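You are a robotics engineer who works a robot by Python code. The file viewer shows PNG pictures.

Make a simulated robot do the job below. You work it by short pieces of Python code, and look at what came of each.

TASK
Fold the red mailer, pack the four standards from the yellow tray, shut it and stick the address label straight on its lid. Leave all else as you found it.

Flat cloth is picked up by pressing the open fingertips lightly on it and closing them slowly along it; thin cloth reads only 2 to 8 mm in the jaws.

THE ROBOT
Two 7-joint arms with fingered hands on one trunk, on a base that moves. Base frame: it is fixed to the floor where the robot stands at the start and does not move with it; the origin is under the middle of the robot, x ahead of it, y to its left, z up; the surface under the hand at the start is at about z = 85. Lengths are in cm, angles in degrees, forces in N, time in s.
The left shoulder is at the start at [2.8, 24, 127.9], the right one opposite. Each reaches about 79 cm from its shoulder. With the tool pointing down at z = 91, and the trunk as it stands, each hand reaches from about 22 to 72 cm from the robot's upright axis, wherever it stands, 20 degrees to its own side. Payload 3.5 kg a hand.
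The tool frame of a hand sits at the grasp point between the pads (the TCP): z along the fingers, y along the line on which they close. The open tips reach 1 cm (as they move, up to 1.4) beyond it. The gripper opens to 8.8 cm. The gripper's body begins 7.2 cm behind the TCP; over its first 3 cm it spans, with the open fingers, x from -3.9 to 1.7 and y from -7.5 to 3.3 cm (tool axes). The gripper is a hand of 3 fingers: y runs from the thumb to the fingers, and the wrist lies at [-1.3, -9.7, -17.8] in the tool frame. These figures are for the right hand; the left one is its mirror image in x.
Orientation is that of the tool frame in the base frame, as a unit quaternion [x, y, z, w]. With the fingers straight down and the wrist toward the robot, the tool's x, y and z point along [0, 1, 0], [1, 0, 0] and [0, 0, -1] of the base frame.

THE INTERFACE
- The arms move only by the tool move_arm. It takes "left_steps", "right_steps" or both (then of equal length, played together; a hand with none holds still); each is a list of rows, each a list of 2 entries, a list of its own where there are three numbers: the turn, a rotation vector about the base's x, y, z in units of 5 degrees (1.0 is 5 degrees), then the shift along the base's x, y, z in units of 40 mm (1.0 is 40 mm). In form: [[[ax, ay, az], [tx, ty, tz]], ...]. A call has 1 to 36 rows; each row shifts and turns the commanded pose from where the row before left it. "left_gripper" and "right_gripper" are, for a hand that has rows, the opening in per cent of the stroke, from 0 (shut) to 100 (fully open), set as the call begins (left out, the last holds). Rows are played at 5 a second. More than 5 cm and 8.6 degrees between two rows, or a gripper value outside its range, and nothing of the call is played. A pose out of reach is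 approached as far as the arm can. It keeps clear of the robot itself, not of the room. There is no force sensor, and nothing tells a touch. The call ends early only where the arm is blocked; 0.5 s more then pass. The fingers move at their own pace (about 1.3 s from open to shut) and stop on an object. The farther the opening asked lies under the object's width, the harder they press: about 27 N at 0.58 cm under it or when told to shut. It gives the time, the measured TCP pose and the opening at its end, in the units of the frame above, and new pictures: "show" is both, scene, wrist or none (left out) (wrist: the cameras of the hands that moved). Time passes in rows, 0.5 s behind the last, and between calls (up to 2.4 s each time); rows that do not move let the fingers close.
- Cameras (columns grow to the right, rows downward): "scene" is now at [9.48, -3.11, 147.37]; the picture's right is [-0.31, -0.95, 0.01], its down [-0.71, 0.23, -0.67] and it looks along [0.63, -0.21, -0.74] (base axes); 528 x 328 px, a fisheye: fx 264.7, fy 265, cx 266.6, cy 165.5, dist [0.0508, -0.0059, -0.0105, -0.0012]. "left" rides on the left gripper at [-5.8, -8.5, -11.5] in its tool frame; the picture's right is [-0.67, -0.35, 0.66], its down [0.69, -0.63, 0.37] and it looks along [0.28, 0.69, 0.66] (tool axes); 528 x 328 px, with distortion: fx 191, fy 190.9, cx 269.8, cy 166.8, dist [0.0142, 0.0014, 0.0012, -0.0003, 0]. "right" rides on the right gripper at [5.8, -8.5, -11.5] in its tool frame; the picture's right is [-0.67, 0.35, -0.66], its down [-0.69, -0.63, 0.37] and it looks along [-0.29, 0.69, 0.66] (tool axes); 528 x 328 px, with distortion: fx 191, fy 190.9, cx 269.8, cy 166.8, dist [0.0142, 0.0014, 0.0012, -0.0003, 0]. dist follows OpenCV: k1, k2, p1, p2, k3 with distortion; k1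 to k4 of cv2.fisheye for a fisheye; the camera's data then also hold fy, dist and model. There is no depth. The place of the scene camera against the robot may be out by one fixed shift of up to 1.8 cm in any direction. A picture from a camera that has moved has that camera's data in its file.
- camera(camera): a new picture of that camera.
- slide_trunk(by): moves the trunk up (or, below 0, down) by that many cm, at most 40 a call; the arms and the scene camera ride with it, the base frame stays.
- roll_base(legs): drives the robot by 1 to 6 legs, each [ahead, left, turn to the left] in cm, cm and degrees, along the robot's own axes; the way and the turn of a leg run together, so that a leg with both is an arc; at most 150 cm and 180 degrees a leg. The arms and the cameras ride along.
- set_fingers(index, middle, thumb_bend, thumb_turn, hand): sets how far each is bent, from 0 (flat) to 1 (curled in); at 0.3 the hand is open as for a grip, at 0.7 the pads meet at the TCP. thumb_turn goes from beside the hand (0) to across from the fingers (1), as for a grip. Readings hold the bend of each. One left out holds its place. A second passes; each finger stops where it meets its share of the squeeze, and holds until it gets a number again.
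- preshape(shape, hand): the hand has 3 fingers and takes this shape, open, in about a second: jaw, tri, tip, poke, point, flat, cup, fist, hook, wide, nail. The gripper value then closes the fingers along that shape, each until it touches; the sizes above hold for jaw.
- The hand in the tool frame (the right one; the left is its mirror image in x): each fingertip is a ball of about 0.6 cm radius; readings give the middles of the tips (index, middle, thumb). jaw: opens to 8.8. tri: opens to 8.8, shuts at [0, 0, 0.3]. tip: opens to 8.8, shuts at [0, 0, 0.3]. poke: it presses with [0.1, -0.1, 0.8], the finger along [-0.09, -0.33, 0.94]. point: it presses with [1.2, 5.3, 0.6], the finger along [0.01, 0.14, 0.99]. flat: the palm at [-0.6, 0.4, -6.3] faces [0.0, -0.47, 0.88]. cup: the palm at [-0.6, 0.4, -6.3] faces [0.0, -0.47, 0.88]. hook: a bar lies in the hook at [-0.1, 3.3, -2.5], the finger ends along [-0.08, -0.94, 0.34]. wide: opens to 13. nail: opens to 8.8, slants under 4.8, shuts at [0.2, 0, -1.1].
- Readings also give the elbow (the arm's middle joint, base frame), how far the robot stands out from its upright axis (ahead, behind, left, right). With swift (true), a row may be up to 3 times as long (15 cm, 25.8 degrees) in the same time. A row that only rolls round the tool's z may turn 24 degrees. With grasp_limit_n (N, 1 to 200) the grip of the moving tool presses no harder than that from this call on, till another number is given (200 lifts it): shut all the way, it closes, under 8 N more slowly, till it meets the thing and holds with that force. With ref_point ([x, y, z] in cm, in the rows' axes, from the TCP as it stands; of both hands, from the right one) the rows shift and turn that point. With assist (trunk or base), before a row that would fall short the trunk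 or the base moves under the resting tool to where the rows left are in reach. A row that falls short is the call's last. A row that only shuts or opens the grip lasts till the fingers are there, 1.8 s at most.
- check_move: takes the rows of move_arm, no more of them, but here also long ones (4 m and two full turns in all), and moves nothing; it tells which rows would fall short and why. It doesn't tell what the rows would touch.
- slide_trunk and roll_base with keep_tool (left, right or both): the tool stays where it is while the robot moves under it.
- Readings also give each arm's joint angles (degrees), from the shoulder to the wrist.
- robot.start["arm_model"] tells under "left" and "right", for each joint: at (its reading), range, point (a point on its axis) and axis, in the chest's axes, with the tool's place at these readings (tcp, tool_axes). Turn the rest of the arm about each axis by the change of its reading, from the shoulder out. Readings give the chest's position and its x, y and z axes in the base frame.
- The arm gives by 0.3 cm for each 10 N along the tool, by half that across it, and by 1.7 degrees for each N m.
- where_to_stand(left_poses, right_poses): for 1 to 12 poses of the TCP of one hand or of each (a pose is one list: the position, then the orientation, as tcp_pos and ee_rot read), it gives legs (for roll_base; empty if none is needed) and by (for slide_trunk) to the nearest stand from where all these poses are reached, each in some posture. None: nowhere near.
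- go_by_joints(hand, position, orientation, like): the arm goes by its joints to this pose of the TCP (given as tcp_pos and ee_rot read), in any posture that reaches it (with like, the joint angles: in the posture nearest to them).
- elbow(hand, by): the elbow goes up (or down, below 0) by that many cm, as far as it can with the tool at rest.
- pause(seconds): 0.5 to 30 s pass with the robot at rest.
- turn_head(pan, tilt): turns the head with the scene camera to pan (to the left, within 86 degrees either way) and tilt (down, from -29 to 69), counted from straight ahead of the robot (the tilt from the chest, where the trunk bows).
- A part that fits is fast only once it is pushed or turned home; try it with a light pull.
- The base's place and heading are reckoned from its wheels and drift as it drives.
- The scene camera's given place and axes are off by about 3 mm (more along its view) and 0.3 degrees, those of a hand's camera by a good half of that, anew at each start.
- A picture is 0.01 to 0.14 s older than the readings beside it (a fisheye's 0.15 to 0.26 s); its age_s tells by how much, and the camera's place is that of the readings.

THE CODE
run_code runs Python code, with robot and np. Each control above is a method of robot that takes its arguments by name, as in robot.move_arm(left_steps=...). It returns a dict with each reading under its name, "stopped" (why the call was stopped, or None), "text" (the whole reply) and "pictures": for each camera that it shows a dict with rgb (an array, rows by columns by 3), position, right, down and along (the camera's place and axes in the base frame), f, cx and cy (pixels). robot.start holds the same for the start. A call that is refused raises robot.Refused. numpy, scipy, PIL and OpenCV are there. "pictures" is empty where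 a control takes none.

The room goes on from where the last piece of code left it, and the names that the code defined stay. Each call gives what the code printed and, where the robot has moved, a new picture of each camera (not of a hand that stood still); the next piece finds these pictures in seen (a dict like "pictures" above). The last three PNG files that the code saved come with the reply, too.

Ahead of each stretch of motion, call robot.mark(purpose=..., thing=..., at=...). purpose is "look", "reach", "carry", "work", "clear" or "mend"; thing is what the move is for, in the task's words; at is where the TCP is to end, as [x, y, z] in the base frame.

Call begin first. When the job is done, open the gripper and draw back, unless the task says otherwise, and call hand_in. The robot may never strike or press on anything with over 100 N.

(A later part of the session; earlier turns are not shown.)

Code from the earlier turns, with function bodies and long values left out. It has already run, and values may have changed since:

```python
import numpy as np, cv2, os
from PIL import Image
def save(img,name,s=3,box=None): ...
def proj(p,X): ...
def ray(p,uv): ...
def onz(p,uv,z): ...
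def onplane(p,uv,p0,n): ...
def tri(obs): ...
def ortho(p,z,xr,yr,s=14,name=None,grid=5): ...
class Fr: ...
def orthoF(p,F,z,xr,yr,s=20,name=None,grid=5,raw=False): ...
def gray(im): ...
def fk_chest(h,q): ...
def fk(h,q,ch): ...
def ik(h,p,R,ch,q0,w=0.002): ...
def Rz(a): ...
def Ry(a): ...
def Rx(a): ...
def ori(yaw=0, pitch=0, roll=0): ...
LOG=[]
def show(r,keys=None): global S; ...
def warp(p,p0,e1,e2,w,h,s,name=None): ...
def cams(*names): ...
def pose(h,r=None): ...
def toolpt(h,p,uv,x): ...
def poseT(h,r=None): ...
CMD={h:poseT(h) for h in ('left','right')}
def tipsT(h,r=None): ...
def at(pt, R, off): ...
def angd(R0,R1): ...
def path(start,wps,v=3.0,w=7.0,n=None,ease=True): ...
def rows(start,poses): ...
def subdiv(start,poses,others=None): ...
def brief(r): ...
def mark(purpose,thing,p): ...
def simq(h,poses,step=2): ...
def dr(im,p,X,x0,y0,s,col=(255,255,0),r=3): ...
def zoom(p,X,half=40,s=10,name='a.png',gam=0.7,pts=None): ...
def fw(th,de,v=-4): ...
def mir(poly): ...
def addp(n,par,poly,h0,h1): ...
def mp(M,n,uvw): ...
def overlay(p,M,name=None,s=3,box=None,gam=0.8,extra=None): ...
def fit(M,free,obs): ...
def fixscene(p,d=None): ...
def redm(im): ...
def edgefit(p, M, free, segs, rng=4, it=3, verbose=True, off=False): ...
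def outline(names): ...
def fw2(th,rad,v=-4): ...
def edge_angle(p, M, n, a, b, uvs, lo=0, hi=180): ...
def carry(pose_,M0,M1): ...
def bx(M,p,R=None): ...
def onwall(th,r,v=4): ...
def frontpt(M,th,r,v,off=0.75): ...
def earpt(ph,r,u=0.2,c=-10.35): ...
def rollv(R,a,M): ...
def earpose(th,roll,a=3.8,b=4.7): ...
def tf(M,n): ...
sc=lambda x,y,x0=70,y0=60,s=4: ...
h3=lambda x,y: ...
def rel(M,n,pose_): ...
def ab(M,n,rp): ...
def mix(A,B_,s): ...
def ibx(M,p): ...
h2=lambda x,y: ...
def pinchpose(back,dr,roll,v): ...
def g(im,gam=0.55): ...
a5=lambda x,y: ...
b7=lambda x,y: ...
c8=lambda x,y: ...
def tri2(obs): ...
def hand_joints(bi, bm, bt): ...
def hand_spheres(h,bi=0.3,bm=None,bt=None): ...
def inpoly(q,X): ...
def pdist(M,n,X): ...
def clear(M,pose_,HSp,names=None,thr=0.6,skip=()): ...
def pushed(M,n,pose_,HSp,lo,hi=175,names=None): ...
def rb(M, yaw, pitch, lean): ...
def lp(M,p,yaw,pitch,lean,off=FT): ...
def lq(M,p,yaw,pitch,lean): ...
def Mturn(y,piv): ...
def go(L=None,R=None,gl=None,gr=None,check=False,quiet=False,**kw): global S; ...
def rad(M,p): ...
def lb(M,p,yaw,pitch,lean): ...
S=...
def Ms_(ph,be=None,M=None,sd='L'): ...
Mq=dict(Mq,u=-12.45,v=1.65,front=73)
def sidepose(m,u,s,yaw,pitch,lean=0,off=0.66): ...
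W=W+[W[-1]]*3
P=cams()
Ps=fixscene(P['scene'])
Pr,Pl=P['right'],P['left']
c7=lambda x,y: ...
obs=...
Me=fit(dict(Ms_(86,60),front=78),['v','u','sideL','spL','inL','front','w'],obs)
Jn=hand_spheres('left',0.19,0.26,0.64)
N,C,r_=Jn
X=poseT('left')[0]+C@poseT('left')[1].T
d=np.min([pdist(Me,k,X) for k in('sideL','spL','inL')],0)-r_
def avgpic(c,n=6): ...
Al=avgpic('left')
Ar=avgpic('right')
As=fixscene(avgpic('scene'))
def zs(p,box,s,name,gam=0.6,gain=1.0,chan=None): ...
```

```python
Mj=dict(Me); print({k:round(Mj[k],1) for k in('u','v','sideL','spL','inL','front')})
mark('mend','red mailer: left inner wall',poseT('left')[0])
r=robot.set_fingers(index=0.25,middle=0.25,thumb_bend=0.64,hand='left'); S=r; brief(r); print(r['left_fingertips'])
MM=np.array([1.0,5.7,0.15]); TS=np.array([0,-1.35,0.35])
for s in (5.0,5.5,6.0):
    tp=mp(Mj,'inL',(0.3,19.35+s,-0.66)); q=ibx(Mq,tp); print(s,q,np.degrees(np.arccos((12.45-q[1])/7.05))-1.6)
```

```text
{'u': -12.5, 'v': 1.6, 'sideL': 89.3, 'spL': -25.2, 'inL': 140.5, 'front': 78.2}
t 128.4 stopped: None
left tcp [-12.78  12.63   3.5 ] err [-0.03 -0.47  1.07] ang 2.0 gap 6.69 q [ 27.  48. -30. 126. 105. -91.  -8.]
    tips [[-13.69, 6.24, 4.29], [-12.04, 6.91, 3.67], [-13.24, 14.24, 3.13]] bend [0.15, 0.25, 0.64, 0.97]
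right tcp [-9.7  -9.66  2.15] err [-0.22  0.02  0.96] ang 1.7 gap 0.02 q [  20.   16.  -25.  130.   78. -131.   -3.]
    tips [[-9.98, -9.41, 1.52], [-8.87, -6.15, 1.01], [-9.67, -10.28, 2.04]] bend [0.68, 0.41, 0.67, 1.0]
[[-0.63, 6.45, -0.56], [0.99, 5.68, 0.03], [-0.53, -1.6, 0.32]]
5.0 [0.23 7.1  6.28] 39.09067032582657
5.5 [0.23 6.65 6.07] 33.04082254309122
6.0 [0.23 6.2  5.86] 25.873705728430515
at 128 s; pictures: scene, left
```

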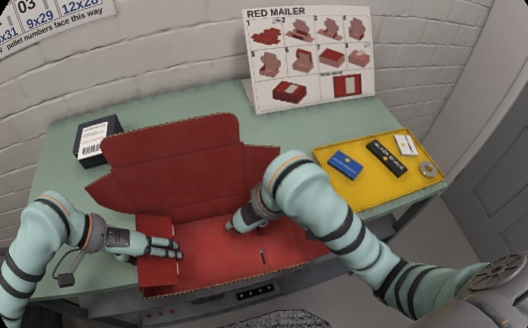

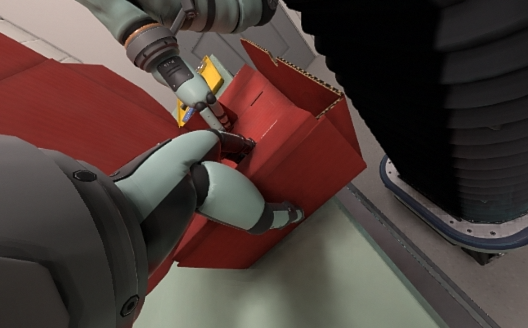

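```python
TS=np.array([-0.1,-1.45,0.35]); MM=np.array([1.0,5.68,0.1])
def Lpose(p,w,v=12.42,u=-0.8): return at(bx(Mq,(u,v,w)),rb(Mq,-90,p,0),TS)
Rin,tin=tf(Mj,'inL')
for p in (9,18,27):
    for w in (1.6,2.0,2.4):
        po=Lpose(p,w); L=(po[0]+po[1]@MM-tin)@Rin; print(p,w,'s %.2f n %.2f'%(L[1]-19.35,L[2]))
print((CMD['left'][0]+CMD['left'][1]@MM-tin)@Rin,(poseT('left')[0]+poseT('left')[1]@MM-tin)@Rin)
```

```text
9 1.6 s 7.92 n 1.65
9 2.0 s 7.75 n 1.29
9 2.4 s 7.58 n 0.93
18 1.6 s 7.19 n 0.80
18 2.0 s 7.03 n 0.43
18 2.4 s 6.86 n 0.07
27 1.6 s 6.35 n 0.07
27 2.0 s 6.18 n -0.30
27 2.4 s 6.01 n -0.66
[ 0.27 27.23  2.36] [ 0.26 27.13  1.02]
at 128 s; pictures: none, as the robot has not moved
```

```python
W=[Lpose(7.5,2.5),Lpose(15,2.5),Lpose(23,2.2),Lpose(30,1.8)]
mark('mend','red mailer: left inner wall',W[-1][0])
go(L=W); print(S['left_fingertips'])
P=cams(); Ps=fixscene(P['scene']); Mj2=dict(Mq,sideL=89,spL=15,inL=96,front=78)
overlay(Ps,Mj2,'a.png',3); overlay(P['right'],Mj2,'c.png',7,(270,0,470,150),gam=0.5,extra=tipsT('left')); zs(P['left'],(230,70,400,200),8,'b.png',0.7,1.3)
```

```text
t 129.7 stopped: None
left tcp [-12.58  13.14   3.12] err [0.08 0.13 0.29] ang 0.3 gap 5.17 q [ 11.  41. -15. 115. 125. -84. -41.]
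    tips [[-13.67, 8.37, 5.97], [-11.87, 8.08, 5.98], [-13.06, 14.05, 2.59]] bend [0.24, 0.24, 0.61, 0.98]
right tcp [-9.57 -9.38  2.09] err [-0.09  0.3   0.9 ] ang 1.5 gap 0.02 q [  20.   16.  -25.  130.   78. -132.   -2.]
    tips [[-9.84, -9.13, 1.46], [-8.66, -5.95, 0.96], [-9.53, -10.0, 1.99]] bend [0.68, 0.42, 0.67, 1.0]
[[-0.89, 5.59, -0.06], [0.92, 5.78, 0.05], [-0.52, -1.04, 0.01]]
at 130 s; pictures: scene, left, a.png, c.png, b.png
```

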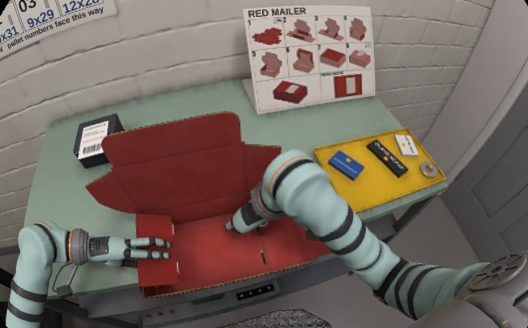

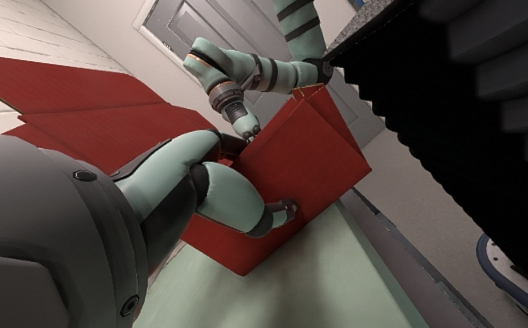

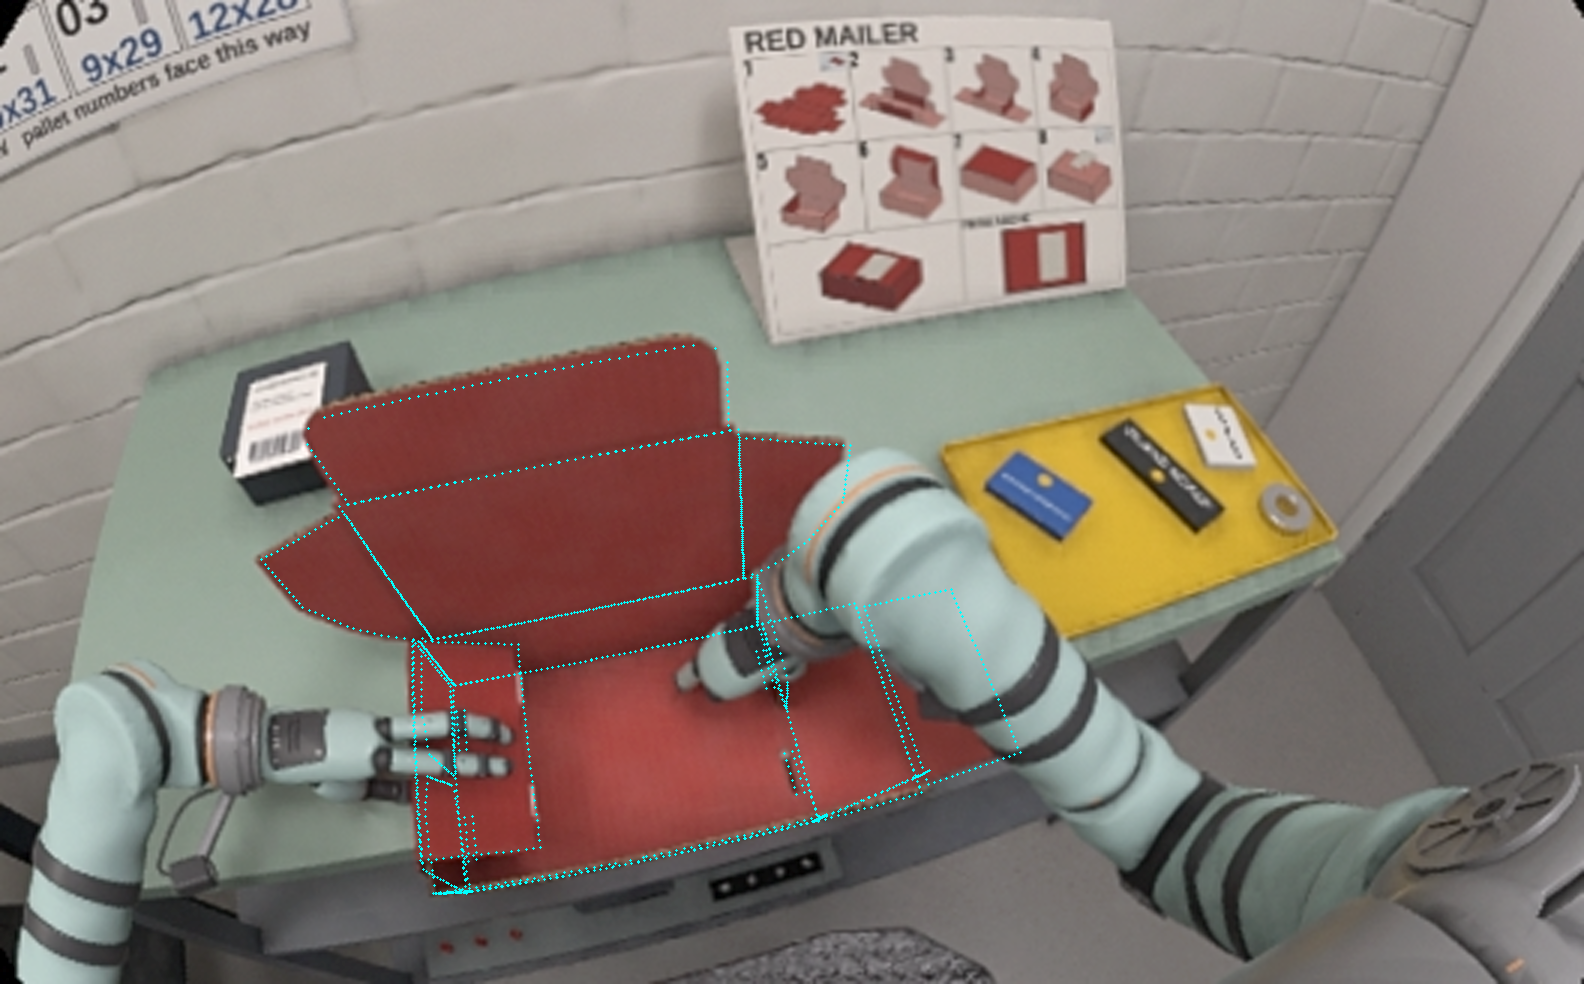

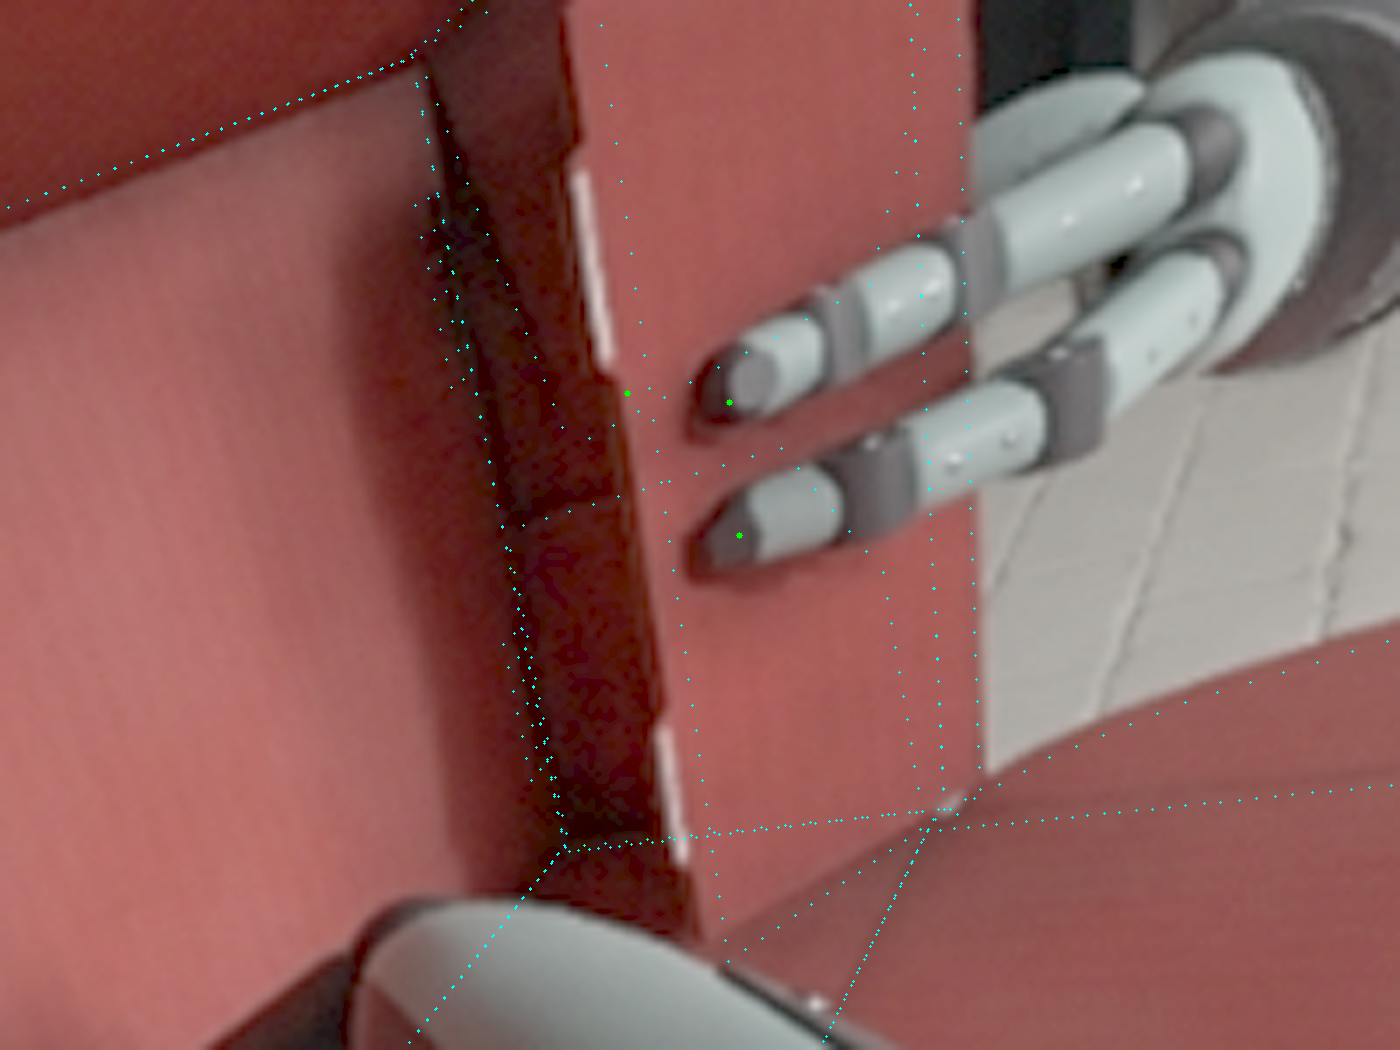

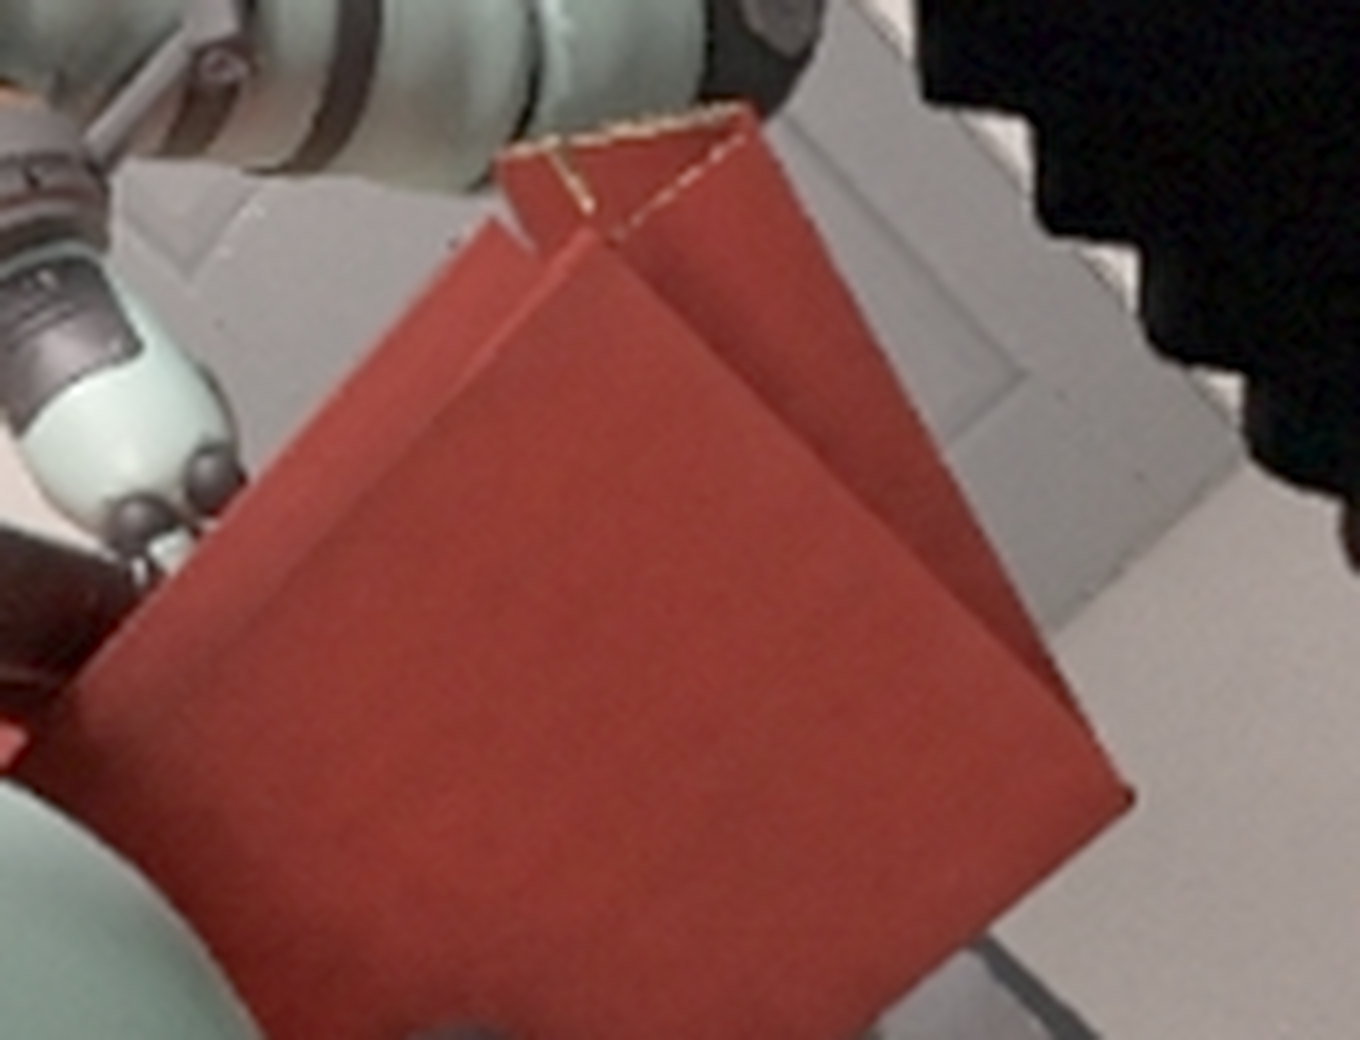

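```python
Mk=dict(Mq,sideL=89,spL=15,inL=101,front=78,back=79,ebR=88,efR=8)
print(edge_angle(Ps,Mk,'efR',(-14.35,-11.3),(-14.05,-15.8),[h3(900,795),h3(915,791)],-20,60))
JBR=hand_spheres('right',0.64); FBR=np.array([-0.18,1.2,0.3])
def rbk(M,p,yaw,pitch,lean): return lp(M,p,yaw,pitch,lean,FBR)
pr,Rr=CMD['right']
E0=path(CMD['right'],[(pr+np.array([0.1,0,0.75]),Rr),(pr+np.array([0.4,0,1.5]),Rr)],n=3)
print(ibx(Mk,E0[-1][0]+Rr@FBR))
Wa=[rbk(Mk,(0.5,-10.2,3.3),97,-10,17),rbk(Mk,(-1.8,-11,3.6),95,-3,14),rbk(Mk,(-3,-15,3.6),90,8,9),rbk(Mk,(-4.5,-20,3.3),86,18,6),rbk(Mk,(-8.3,-22,3.0),90,26,5),rbk(Mk,(-11,-20.8,2.7),90,28,5),rbk(Mk,(-11,-17.8,2.6),90,28,5)]
s1=path(E0[-1],Wa,v=2.6)
for p in s1: print(ibx(Mk,p[0]+p[1]@FBR).round(1),clear(Mk,p,JBR,thr=0.7))
Wc=[rbk(Mk,(-8.4,-17.2,2.7),88,28,5),rbk(Mk,(-5.7,-16.5,2.9),86,28,4),rbk(Mk,(-3.9,-14.6,3.0),88,28,2),rbk(Mk,(-3.0,-12,3.0),92,28,0),rbk(Mk,(-3.0,-9,3.0),98,27,0),rbk(Mk,(-4.2,-6.5,2.8),103,26,0),rbk(Mk,(-5.8,-5.4,2.6),105,25,0)]
s2=path(Wa[-1],Wc,v=1.7); a=0
for p in s2:
    a,who=pushed(Mk,'efR',p,JBR,a,185); print(ibx(Mk,p[0]+p[1]@FBR).round(1),a,who,clear(dict(Mk,efR=a),p,JBR,thr=0.7,skip=['efR']))
simq('right',E0+s1+s2,3); r=go(R=E0+s1+s2,check=True)
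```

```text
(np.float64(-0.5), np.float64(2.7))
[  4.08 -10.1    2.11]
[  2.5 -10.1   2.7] ['ebR/thumbM 0.06']
[  0.9 -10.2   3.2] ['ebR/thumbD 0.40']
[ -0.9 -10.5   3.5] []
[ -2.1 -11.5   3.6] []
[ -2.7 -14.    3.6] []
[ -3.4 -16.9   3.5] []
[ -4.4 -19.8   3.3] []
[ -6.5 -21.5   3.1] []
[ -9.  -21.9   2.9] []
[-11.  -20.9   2.7] []
[-11.  -19.6   2.6] []
[-11.  -17.8   2.6] []
[-10.1 -17.6   2.6] 0.0 None []
[ -9.  -17.4   2.7] 11.0 ('middleP', [-13.5, -17.0, -0.8]) []
[ -7.8 -17.1   2.7] 24.0 ('middleP', [-13.3, -16.9, -0.8]) []
[ -6.3 -16.7   2.9] 39.0 ('middleP', [-13.1, -17.2, -0.8]) []
[ -4.9 -15.9   3. ] 54.0 ('middleP', [-12.9, -17.4, -0.8]) []
[ -3.8 -14.4   3. ] 72.0 ('middleP', [-12.7, -17.5, -0.8]) []
[ -3.1 -12.6   3. ] 90.0 ('middleP', [-12.5, -17.6, -0.8]) []
[ -2.9 -10.8   3. ] 107.0 ('indexD', [-9.5, -15.6, -0.7]) []
[-3.  -9.1  3. ] 126.0 ('indexD', [-9.5, -16.1, -0.7]) []
[-3.5 -7.6  2.9] 141.0 ('indexD', [-9.5, -16.5, -0.7]) []
[-4.2 -6.6  2.8] 153.0 ('indexD', [-9.6, -16.9, -0.6]) []
[-4.9 -5.9  2.7] 163.0 ('indexD', [-9.6, -17.1, -0.7]) []
[-5.8 -5.4  2.6] 173.0 ('indexD', [-9.7, -17.2, -0.7]) ['base/thumbD 0.66']
2 [  22.   17.  -25.  129.   80. -134.   -0.] err 0.00 elbow [-30. -30.   5.] wrist [-14. -14.  22.]
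5 [  14.   19.  -20.  138.   90. -130.    1.] err 0.00 elbow [-34. -32.   4.] wrist [-17. -17.  23.]
8 [  -2.   20.    4.  136.  111. -120.  -17.] err 0.00 elbow [-43. -34.   4.] wrist [-19. -29.  19.]
11 [ -16.   21.   17.  130.  135. -120.  -34.] err 0.00 elbow [-51. -35.   6.] wrist [-23. -38.  14.]
14 [ -19.   15.   13.  135.  128. -120.  -34.] err 0.00 elbow [-52. -31.   5.] wrist [-25. -34.  13.]
17 [ -13.   13.   12.  132.  125. -119.  -31.] err 0.00 elbow [-49. -31.   4.] wrist [-22. -33.  14.]
20 [  -4.   13.    7.  127.  121. -118.  -25.] err 0.00 elbow [-44. -31.   3.] wrist [-17. -31.  14.]
23 [   5.   13.   -3.  121.  119. -120.  -21.] err 0.00 elbow [-39. -30.   3.] wrist [-13. -25.  14.]
26 [   7.   11.   -9.  121.  117. -121.  -19.] err 0.00 elbow [-38. -29.   3.] wrist [-13. -21.  14.]
27 [   6.   11.  -11.  123.  116. -122.  -19.] err 0.00 elbow [-39. -28.   3.] wrist [-14. -20.  14.]
right 28 rows; max step 3.0 cm 7.6 deg
every row is in reach
right fingertips at the last pose, as now bent (base frame): [[33.5, -30.6, 87.4], [35.0, -27.9, 88.7], [33.8, -31.8, 87.1]]
at 130 s; pictures: scene
```

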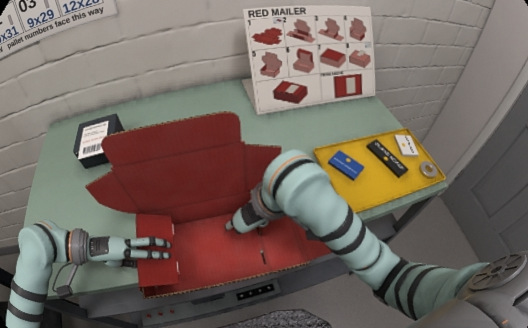

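```python
pl,Rl=CMD['left']
mark('clear','red mailer: rear right ear',E0[-1][0])
go(L=[(pl+np.array([0,0.1,-0.25]),Rl),(pl+np.array([0,0.2,-0.45]),Rl)],R=E0)
mark('reach','red mailer: front right ear',s1[-1][0])
go(R=[E0[-1]]+s1,gr=14,grasp_limit_n=200)
P=cams(); Ps=fixscene(P['scene'])
overlay(Ps,Mk,'a.png',3); overlay(P['right'],Mk,'c.png',3); overlay(P['left'],Mk,'b.png',3)
```

```text
t 130.8 stopped: None
left tcp [-12.51  13.08   3.09] err [ 0.15 -0.13  0.71] ang 0.4 gap 5.09 q [ 11.  41. -15. 115. 125. -84. -41.]
    tips [[-13.63, 8.33, 5.88], [-11.84, 7.98, 5.97], [-13.08, 13.92, 2.6]] bend [0.24, 0.25, 0.61, 0.98]
right tcp [-9.12 -9.59  3.01] err [-0.04  0.1   0.32] ang 0.5 gap 0.02 q [  23.   17.  -26.  130.   82. -135.    2.]
    tips [[-9.4, -9.35, 2.37], [-8.18, -5.57, 1.85], [-9.09, -10.21, 2.92]] bend [0.68, 0.37, 0.68, 1.0]
t 134.5 stopped: None
left tcp [-12.53  13.02   3.06] err [ 0.13 -0.19  0.68] ang 0.4 gap 5.07 q [ 11.  40. -15. 115. 125. -84. -42.]
    tips [[-13.66, 8.27, 5.85], [-11.87, 7.92, 5.94], [-13.03, 13.85, 2.49]] bend [0.24, 0.25, 0.61, 0.98]
right tcp [-24.59 -16.95   2.41] err [-0.17 -0.1   0.12] ang 0.4 gap 1.35 q [ -19.   15.   12.  136.  128. -119.  -33.]
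    tips [[-25.01, -15.76, 2.7], [-23.73, -15.81, 2.82], [-24.61, -17.96, 1.63]] bend [0.65, 0.64, 0.64, 1.0]
at 135 s; pictures: scene, right, a.png, c.png, b.png
```

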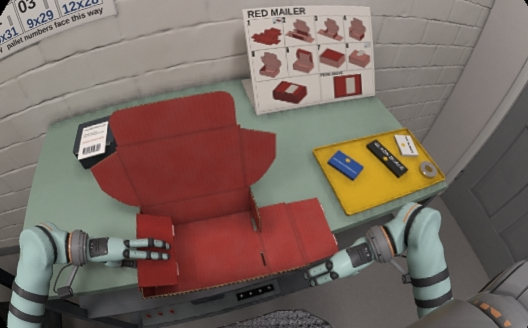

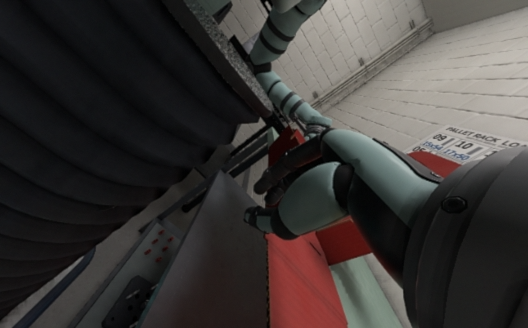

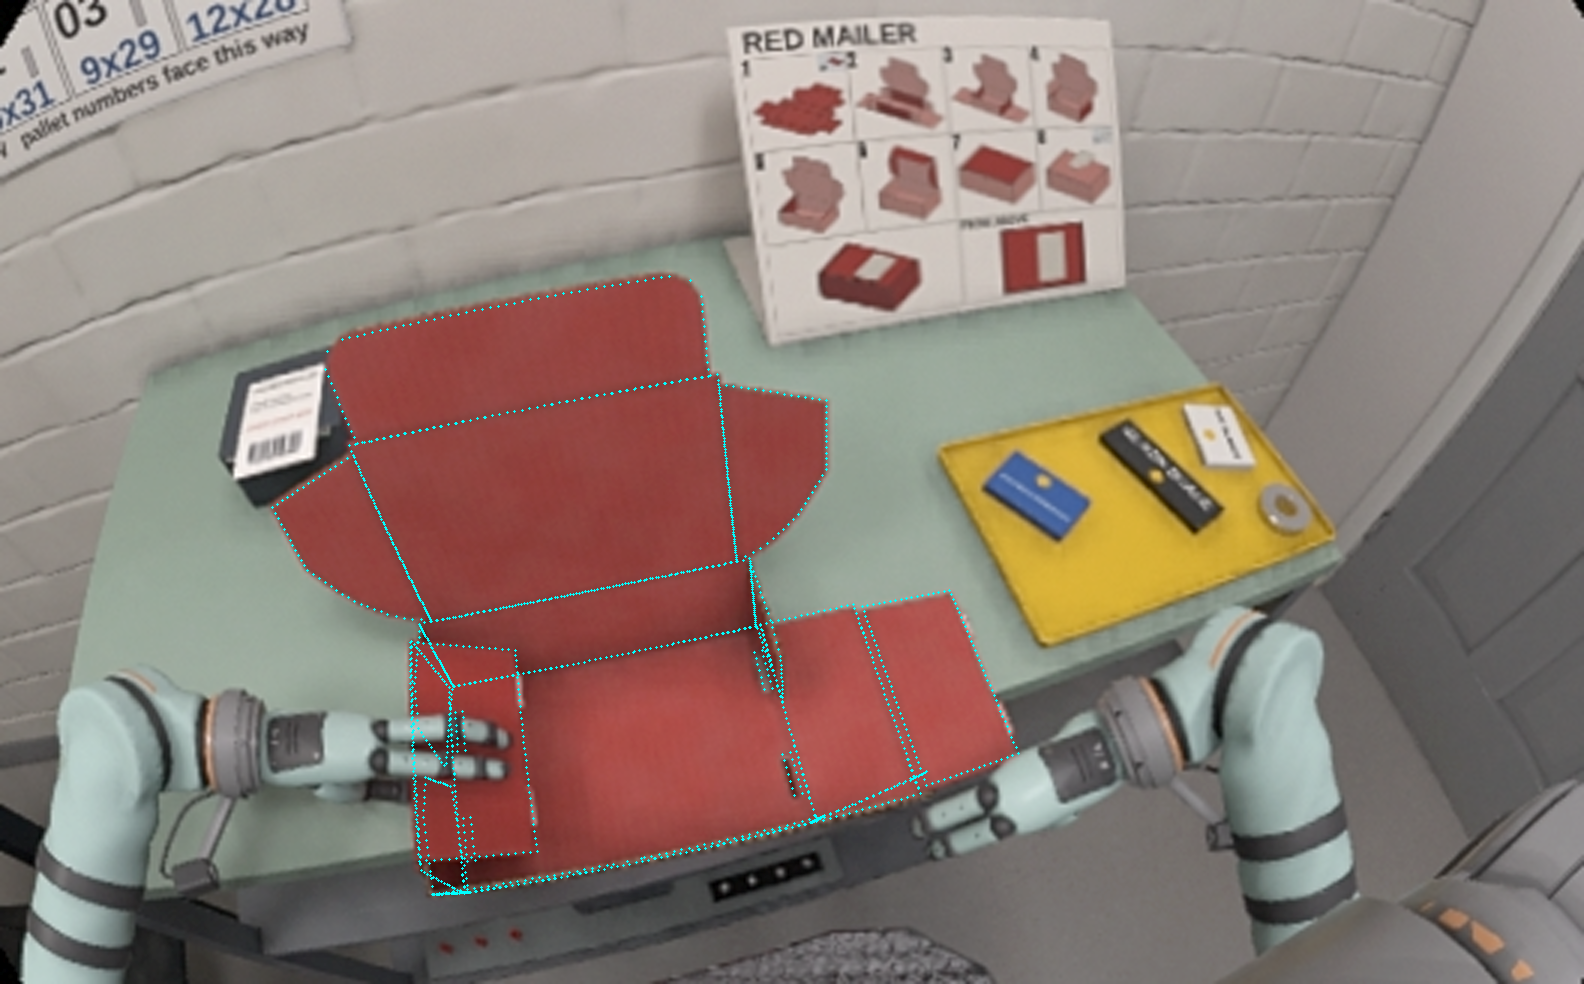

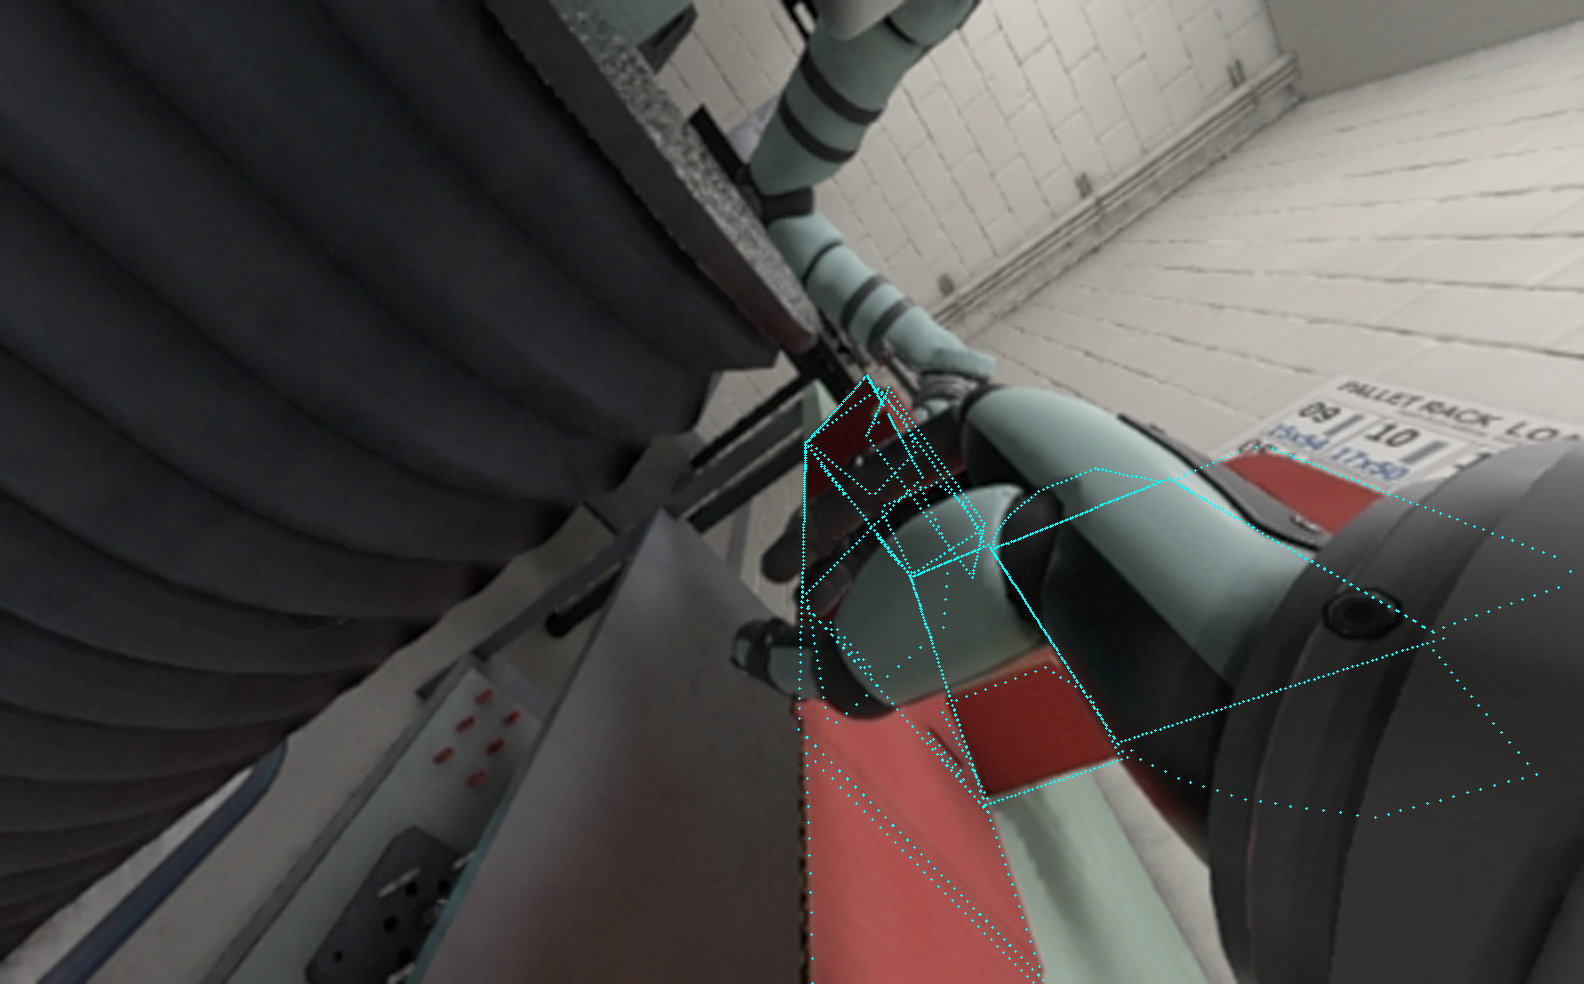

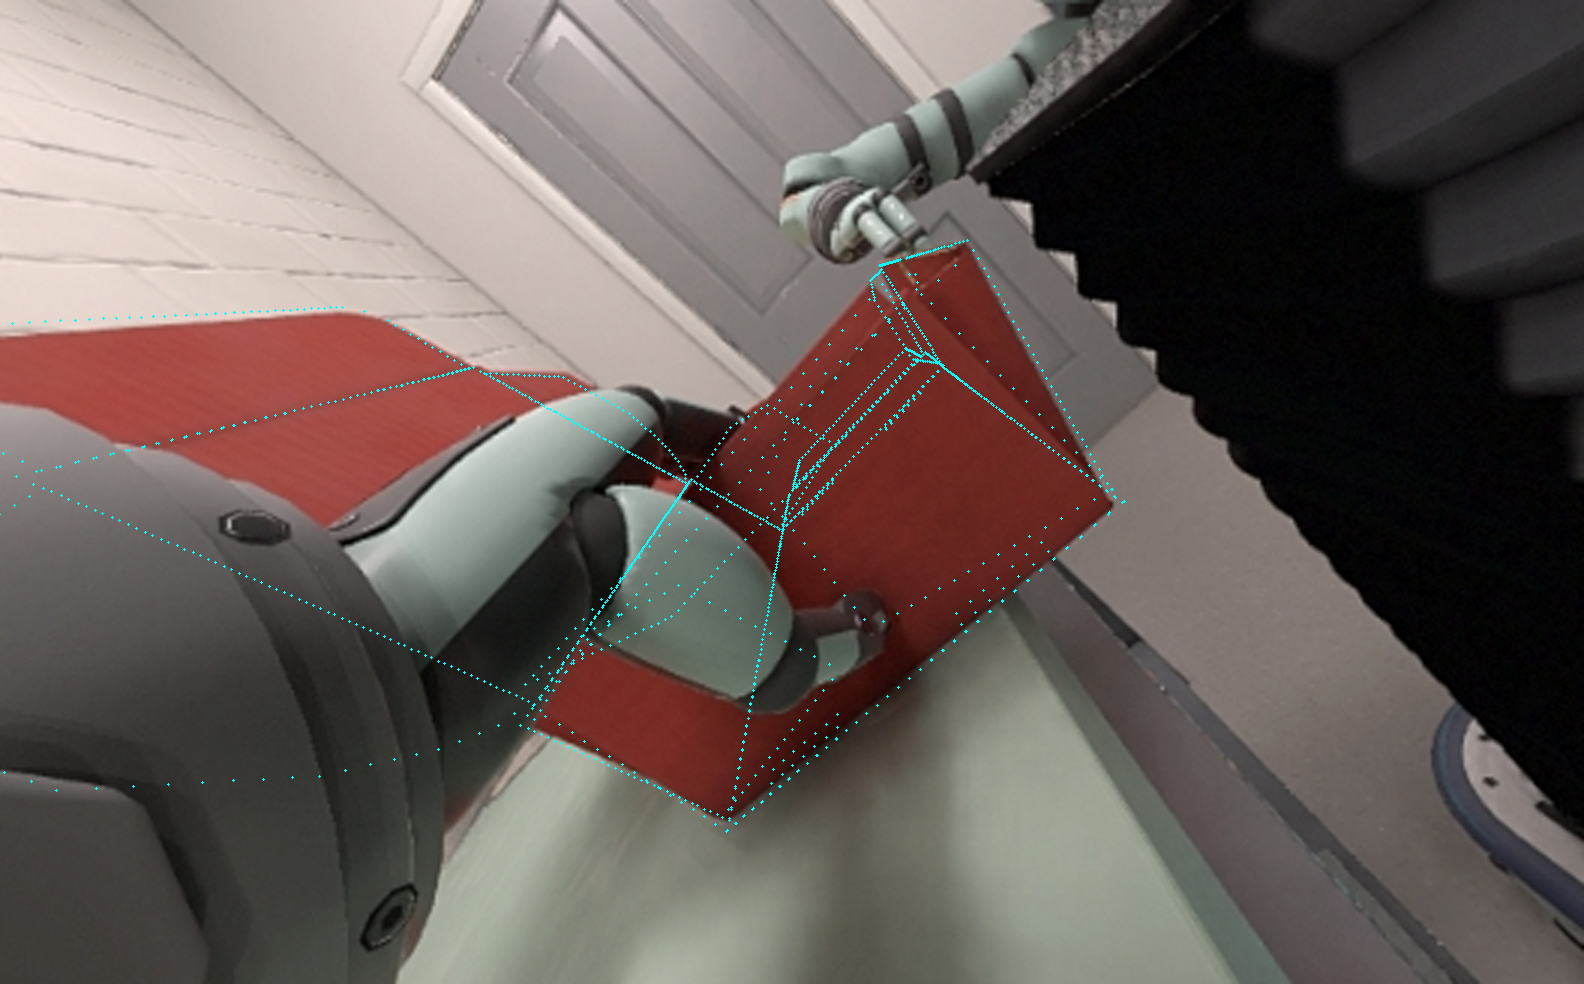

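```python
s2a=path(CMD['right'],Wc[:3],v=1.7)
mark('work','red mailer: front right ear in',Wc[-1][0])
go(R=s2a)
P=cams('scene'); Ps=fixscene(P['scene'])
Mt=edgefit(Ps,Mk,['u','v','yaw','back'],outline(['tuck','flL','flR','inR']),rng=4)
overlay(Ps,dict(Mk,efR=70),'a.png',3)
```

```text
t 136.2 stopped: None
left tcp [-12.52  12.99   2.99] err [ 0.13 -0.22  0.61] ang 0.4 gap 5.01 q [ 11.  40. -15. 115. 125. -84. -41.]
    tips [[-13.7, 8.22, 5.87], [-11.86, 7.89, 5.87], [-13.03, 13.9, 2.75]] bend [0.24, 0.25, 0.61, 0.98]
right tcp [-17.43 -14.22   2.88] err [-0.18 -0.28  0.19] ang 0.2 gap 1.33 q [  -5.   14.    7.  128.  121. -116.  -25.]
    tips [[-17.79, -13.02, 3.2], [-16.46, -13.18, 3.23], [-17.53, -15.23, 2.1]] bend [0.65, 0.65, 0.64, 1.0]
{'u': -12.55, 'v': 1.7, 'yaw': -1.48, 'back': 77.06} n 130 rms 0.76 [0. 0. 0.]
at 136 s; pictures: scene, right, a.png
```

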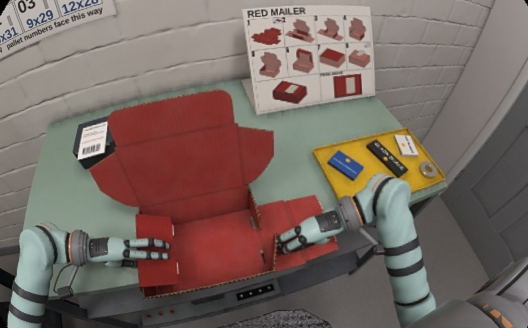

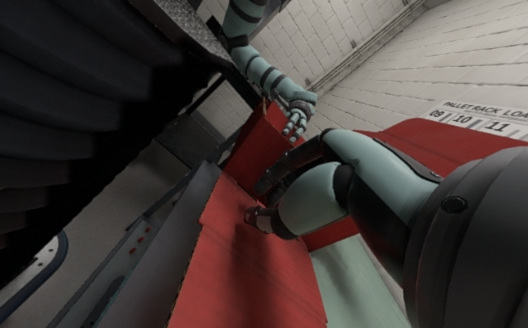

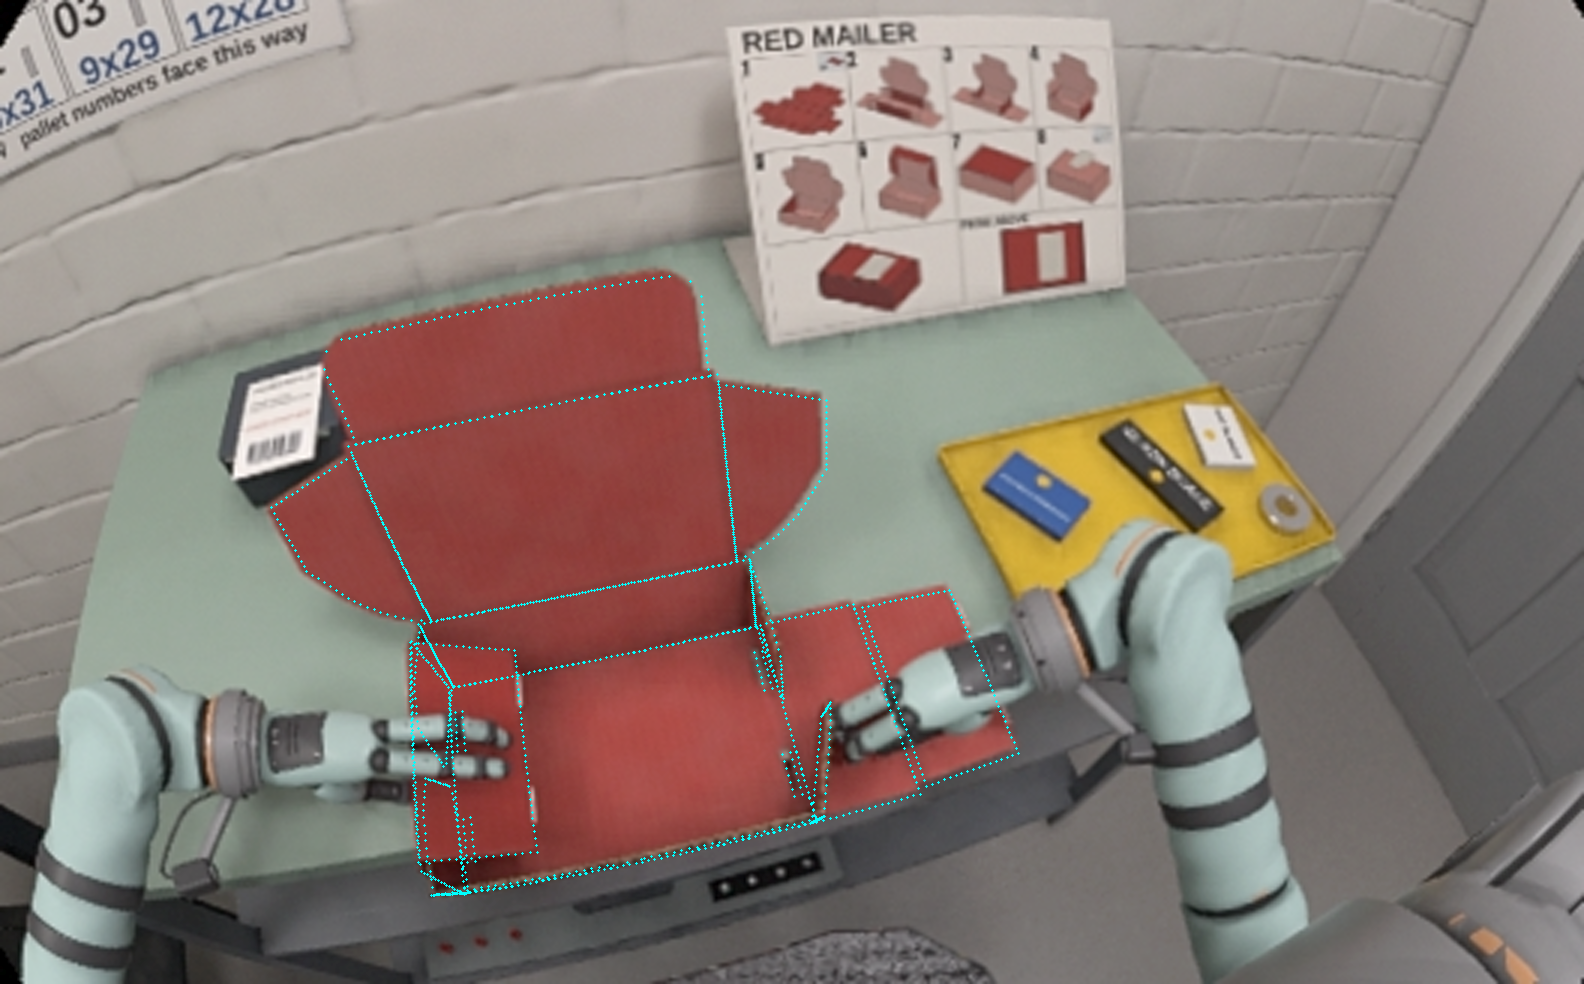

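```python
Mk=dict(Mk,u=-12.48,v=1.7,yaw=-1.9,back=78,front=78.5)
Wc=[rbk(Mk,(-3.0,-12,2.9),92,28,0),rbk(Mk,(-3.0,-9,2.9),98,27,0),rbk(Mk,(-4.2,-6.5,2.7),103,26,0),rbk(Mk,(-5.75,-5.4,2.5),105,25,0)]
s2=path(CMD['right'],Wc,v=1.7)
go(R=s2)
P=cams(); Ps=fixscene(P['scene'])
Mt=edgefit(Ps,Mk,['u','v','yaw','back'],outline(['tuck','flL','flR','inR']),rng=4)
overlay(Ps,dict(Mk,efR=172),'a.png',3); overlay(P['right'],dict(Mk,efR=172),'c.png',3)
```

```text
t 138.3 stopped: None
left tcp [-12.53  12.99   2.99] err [ 0.12 -0.22  0.61] ang 0.4 gap 5.0 q [ 11.  40. -15. 115. 125. -84. -41.]
    tips [[-13.71, 8.21, 5.87], [-11.87, 7.89, 5.87], [-13.03, 13.9, 2.75]] bend [0.24, 0.25, 0.61, 0.98]
right tcp [-18.2   -4.82   2.45] err [ 0.11 -0.09  0.19] ang 0.4 gap 1.27 q [   7.   12.  -12.  122.  116. -120.  -19.]
    tips [[-18.95, -3.77, 2.65], [-17.58, -3.5, 2.71], [-18.0, -5.85, 1.72]] bend [0.64, 0.64, 0.64, 1.0]
{'u': -12.61, 'v': 1.79, 'yaw': -2.41, 'back': 77.28} n 109 rms 0.69 [0. 0. 0.]
at 138 s; pictures: scene, right, a.png, c.png
```

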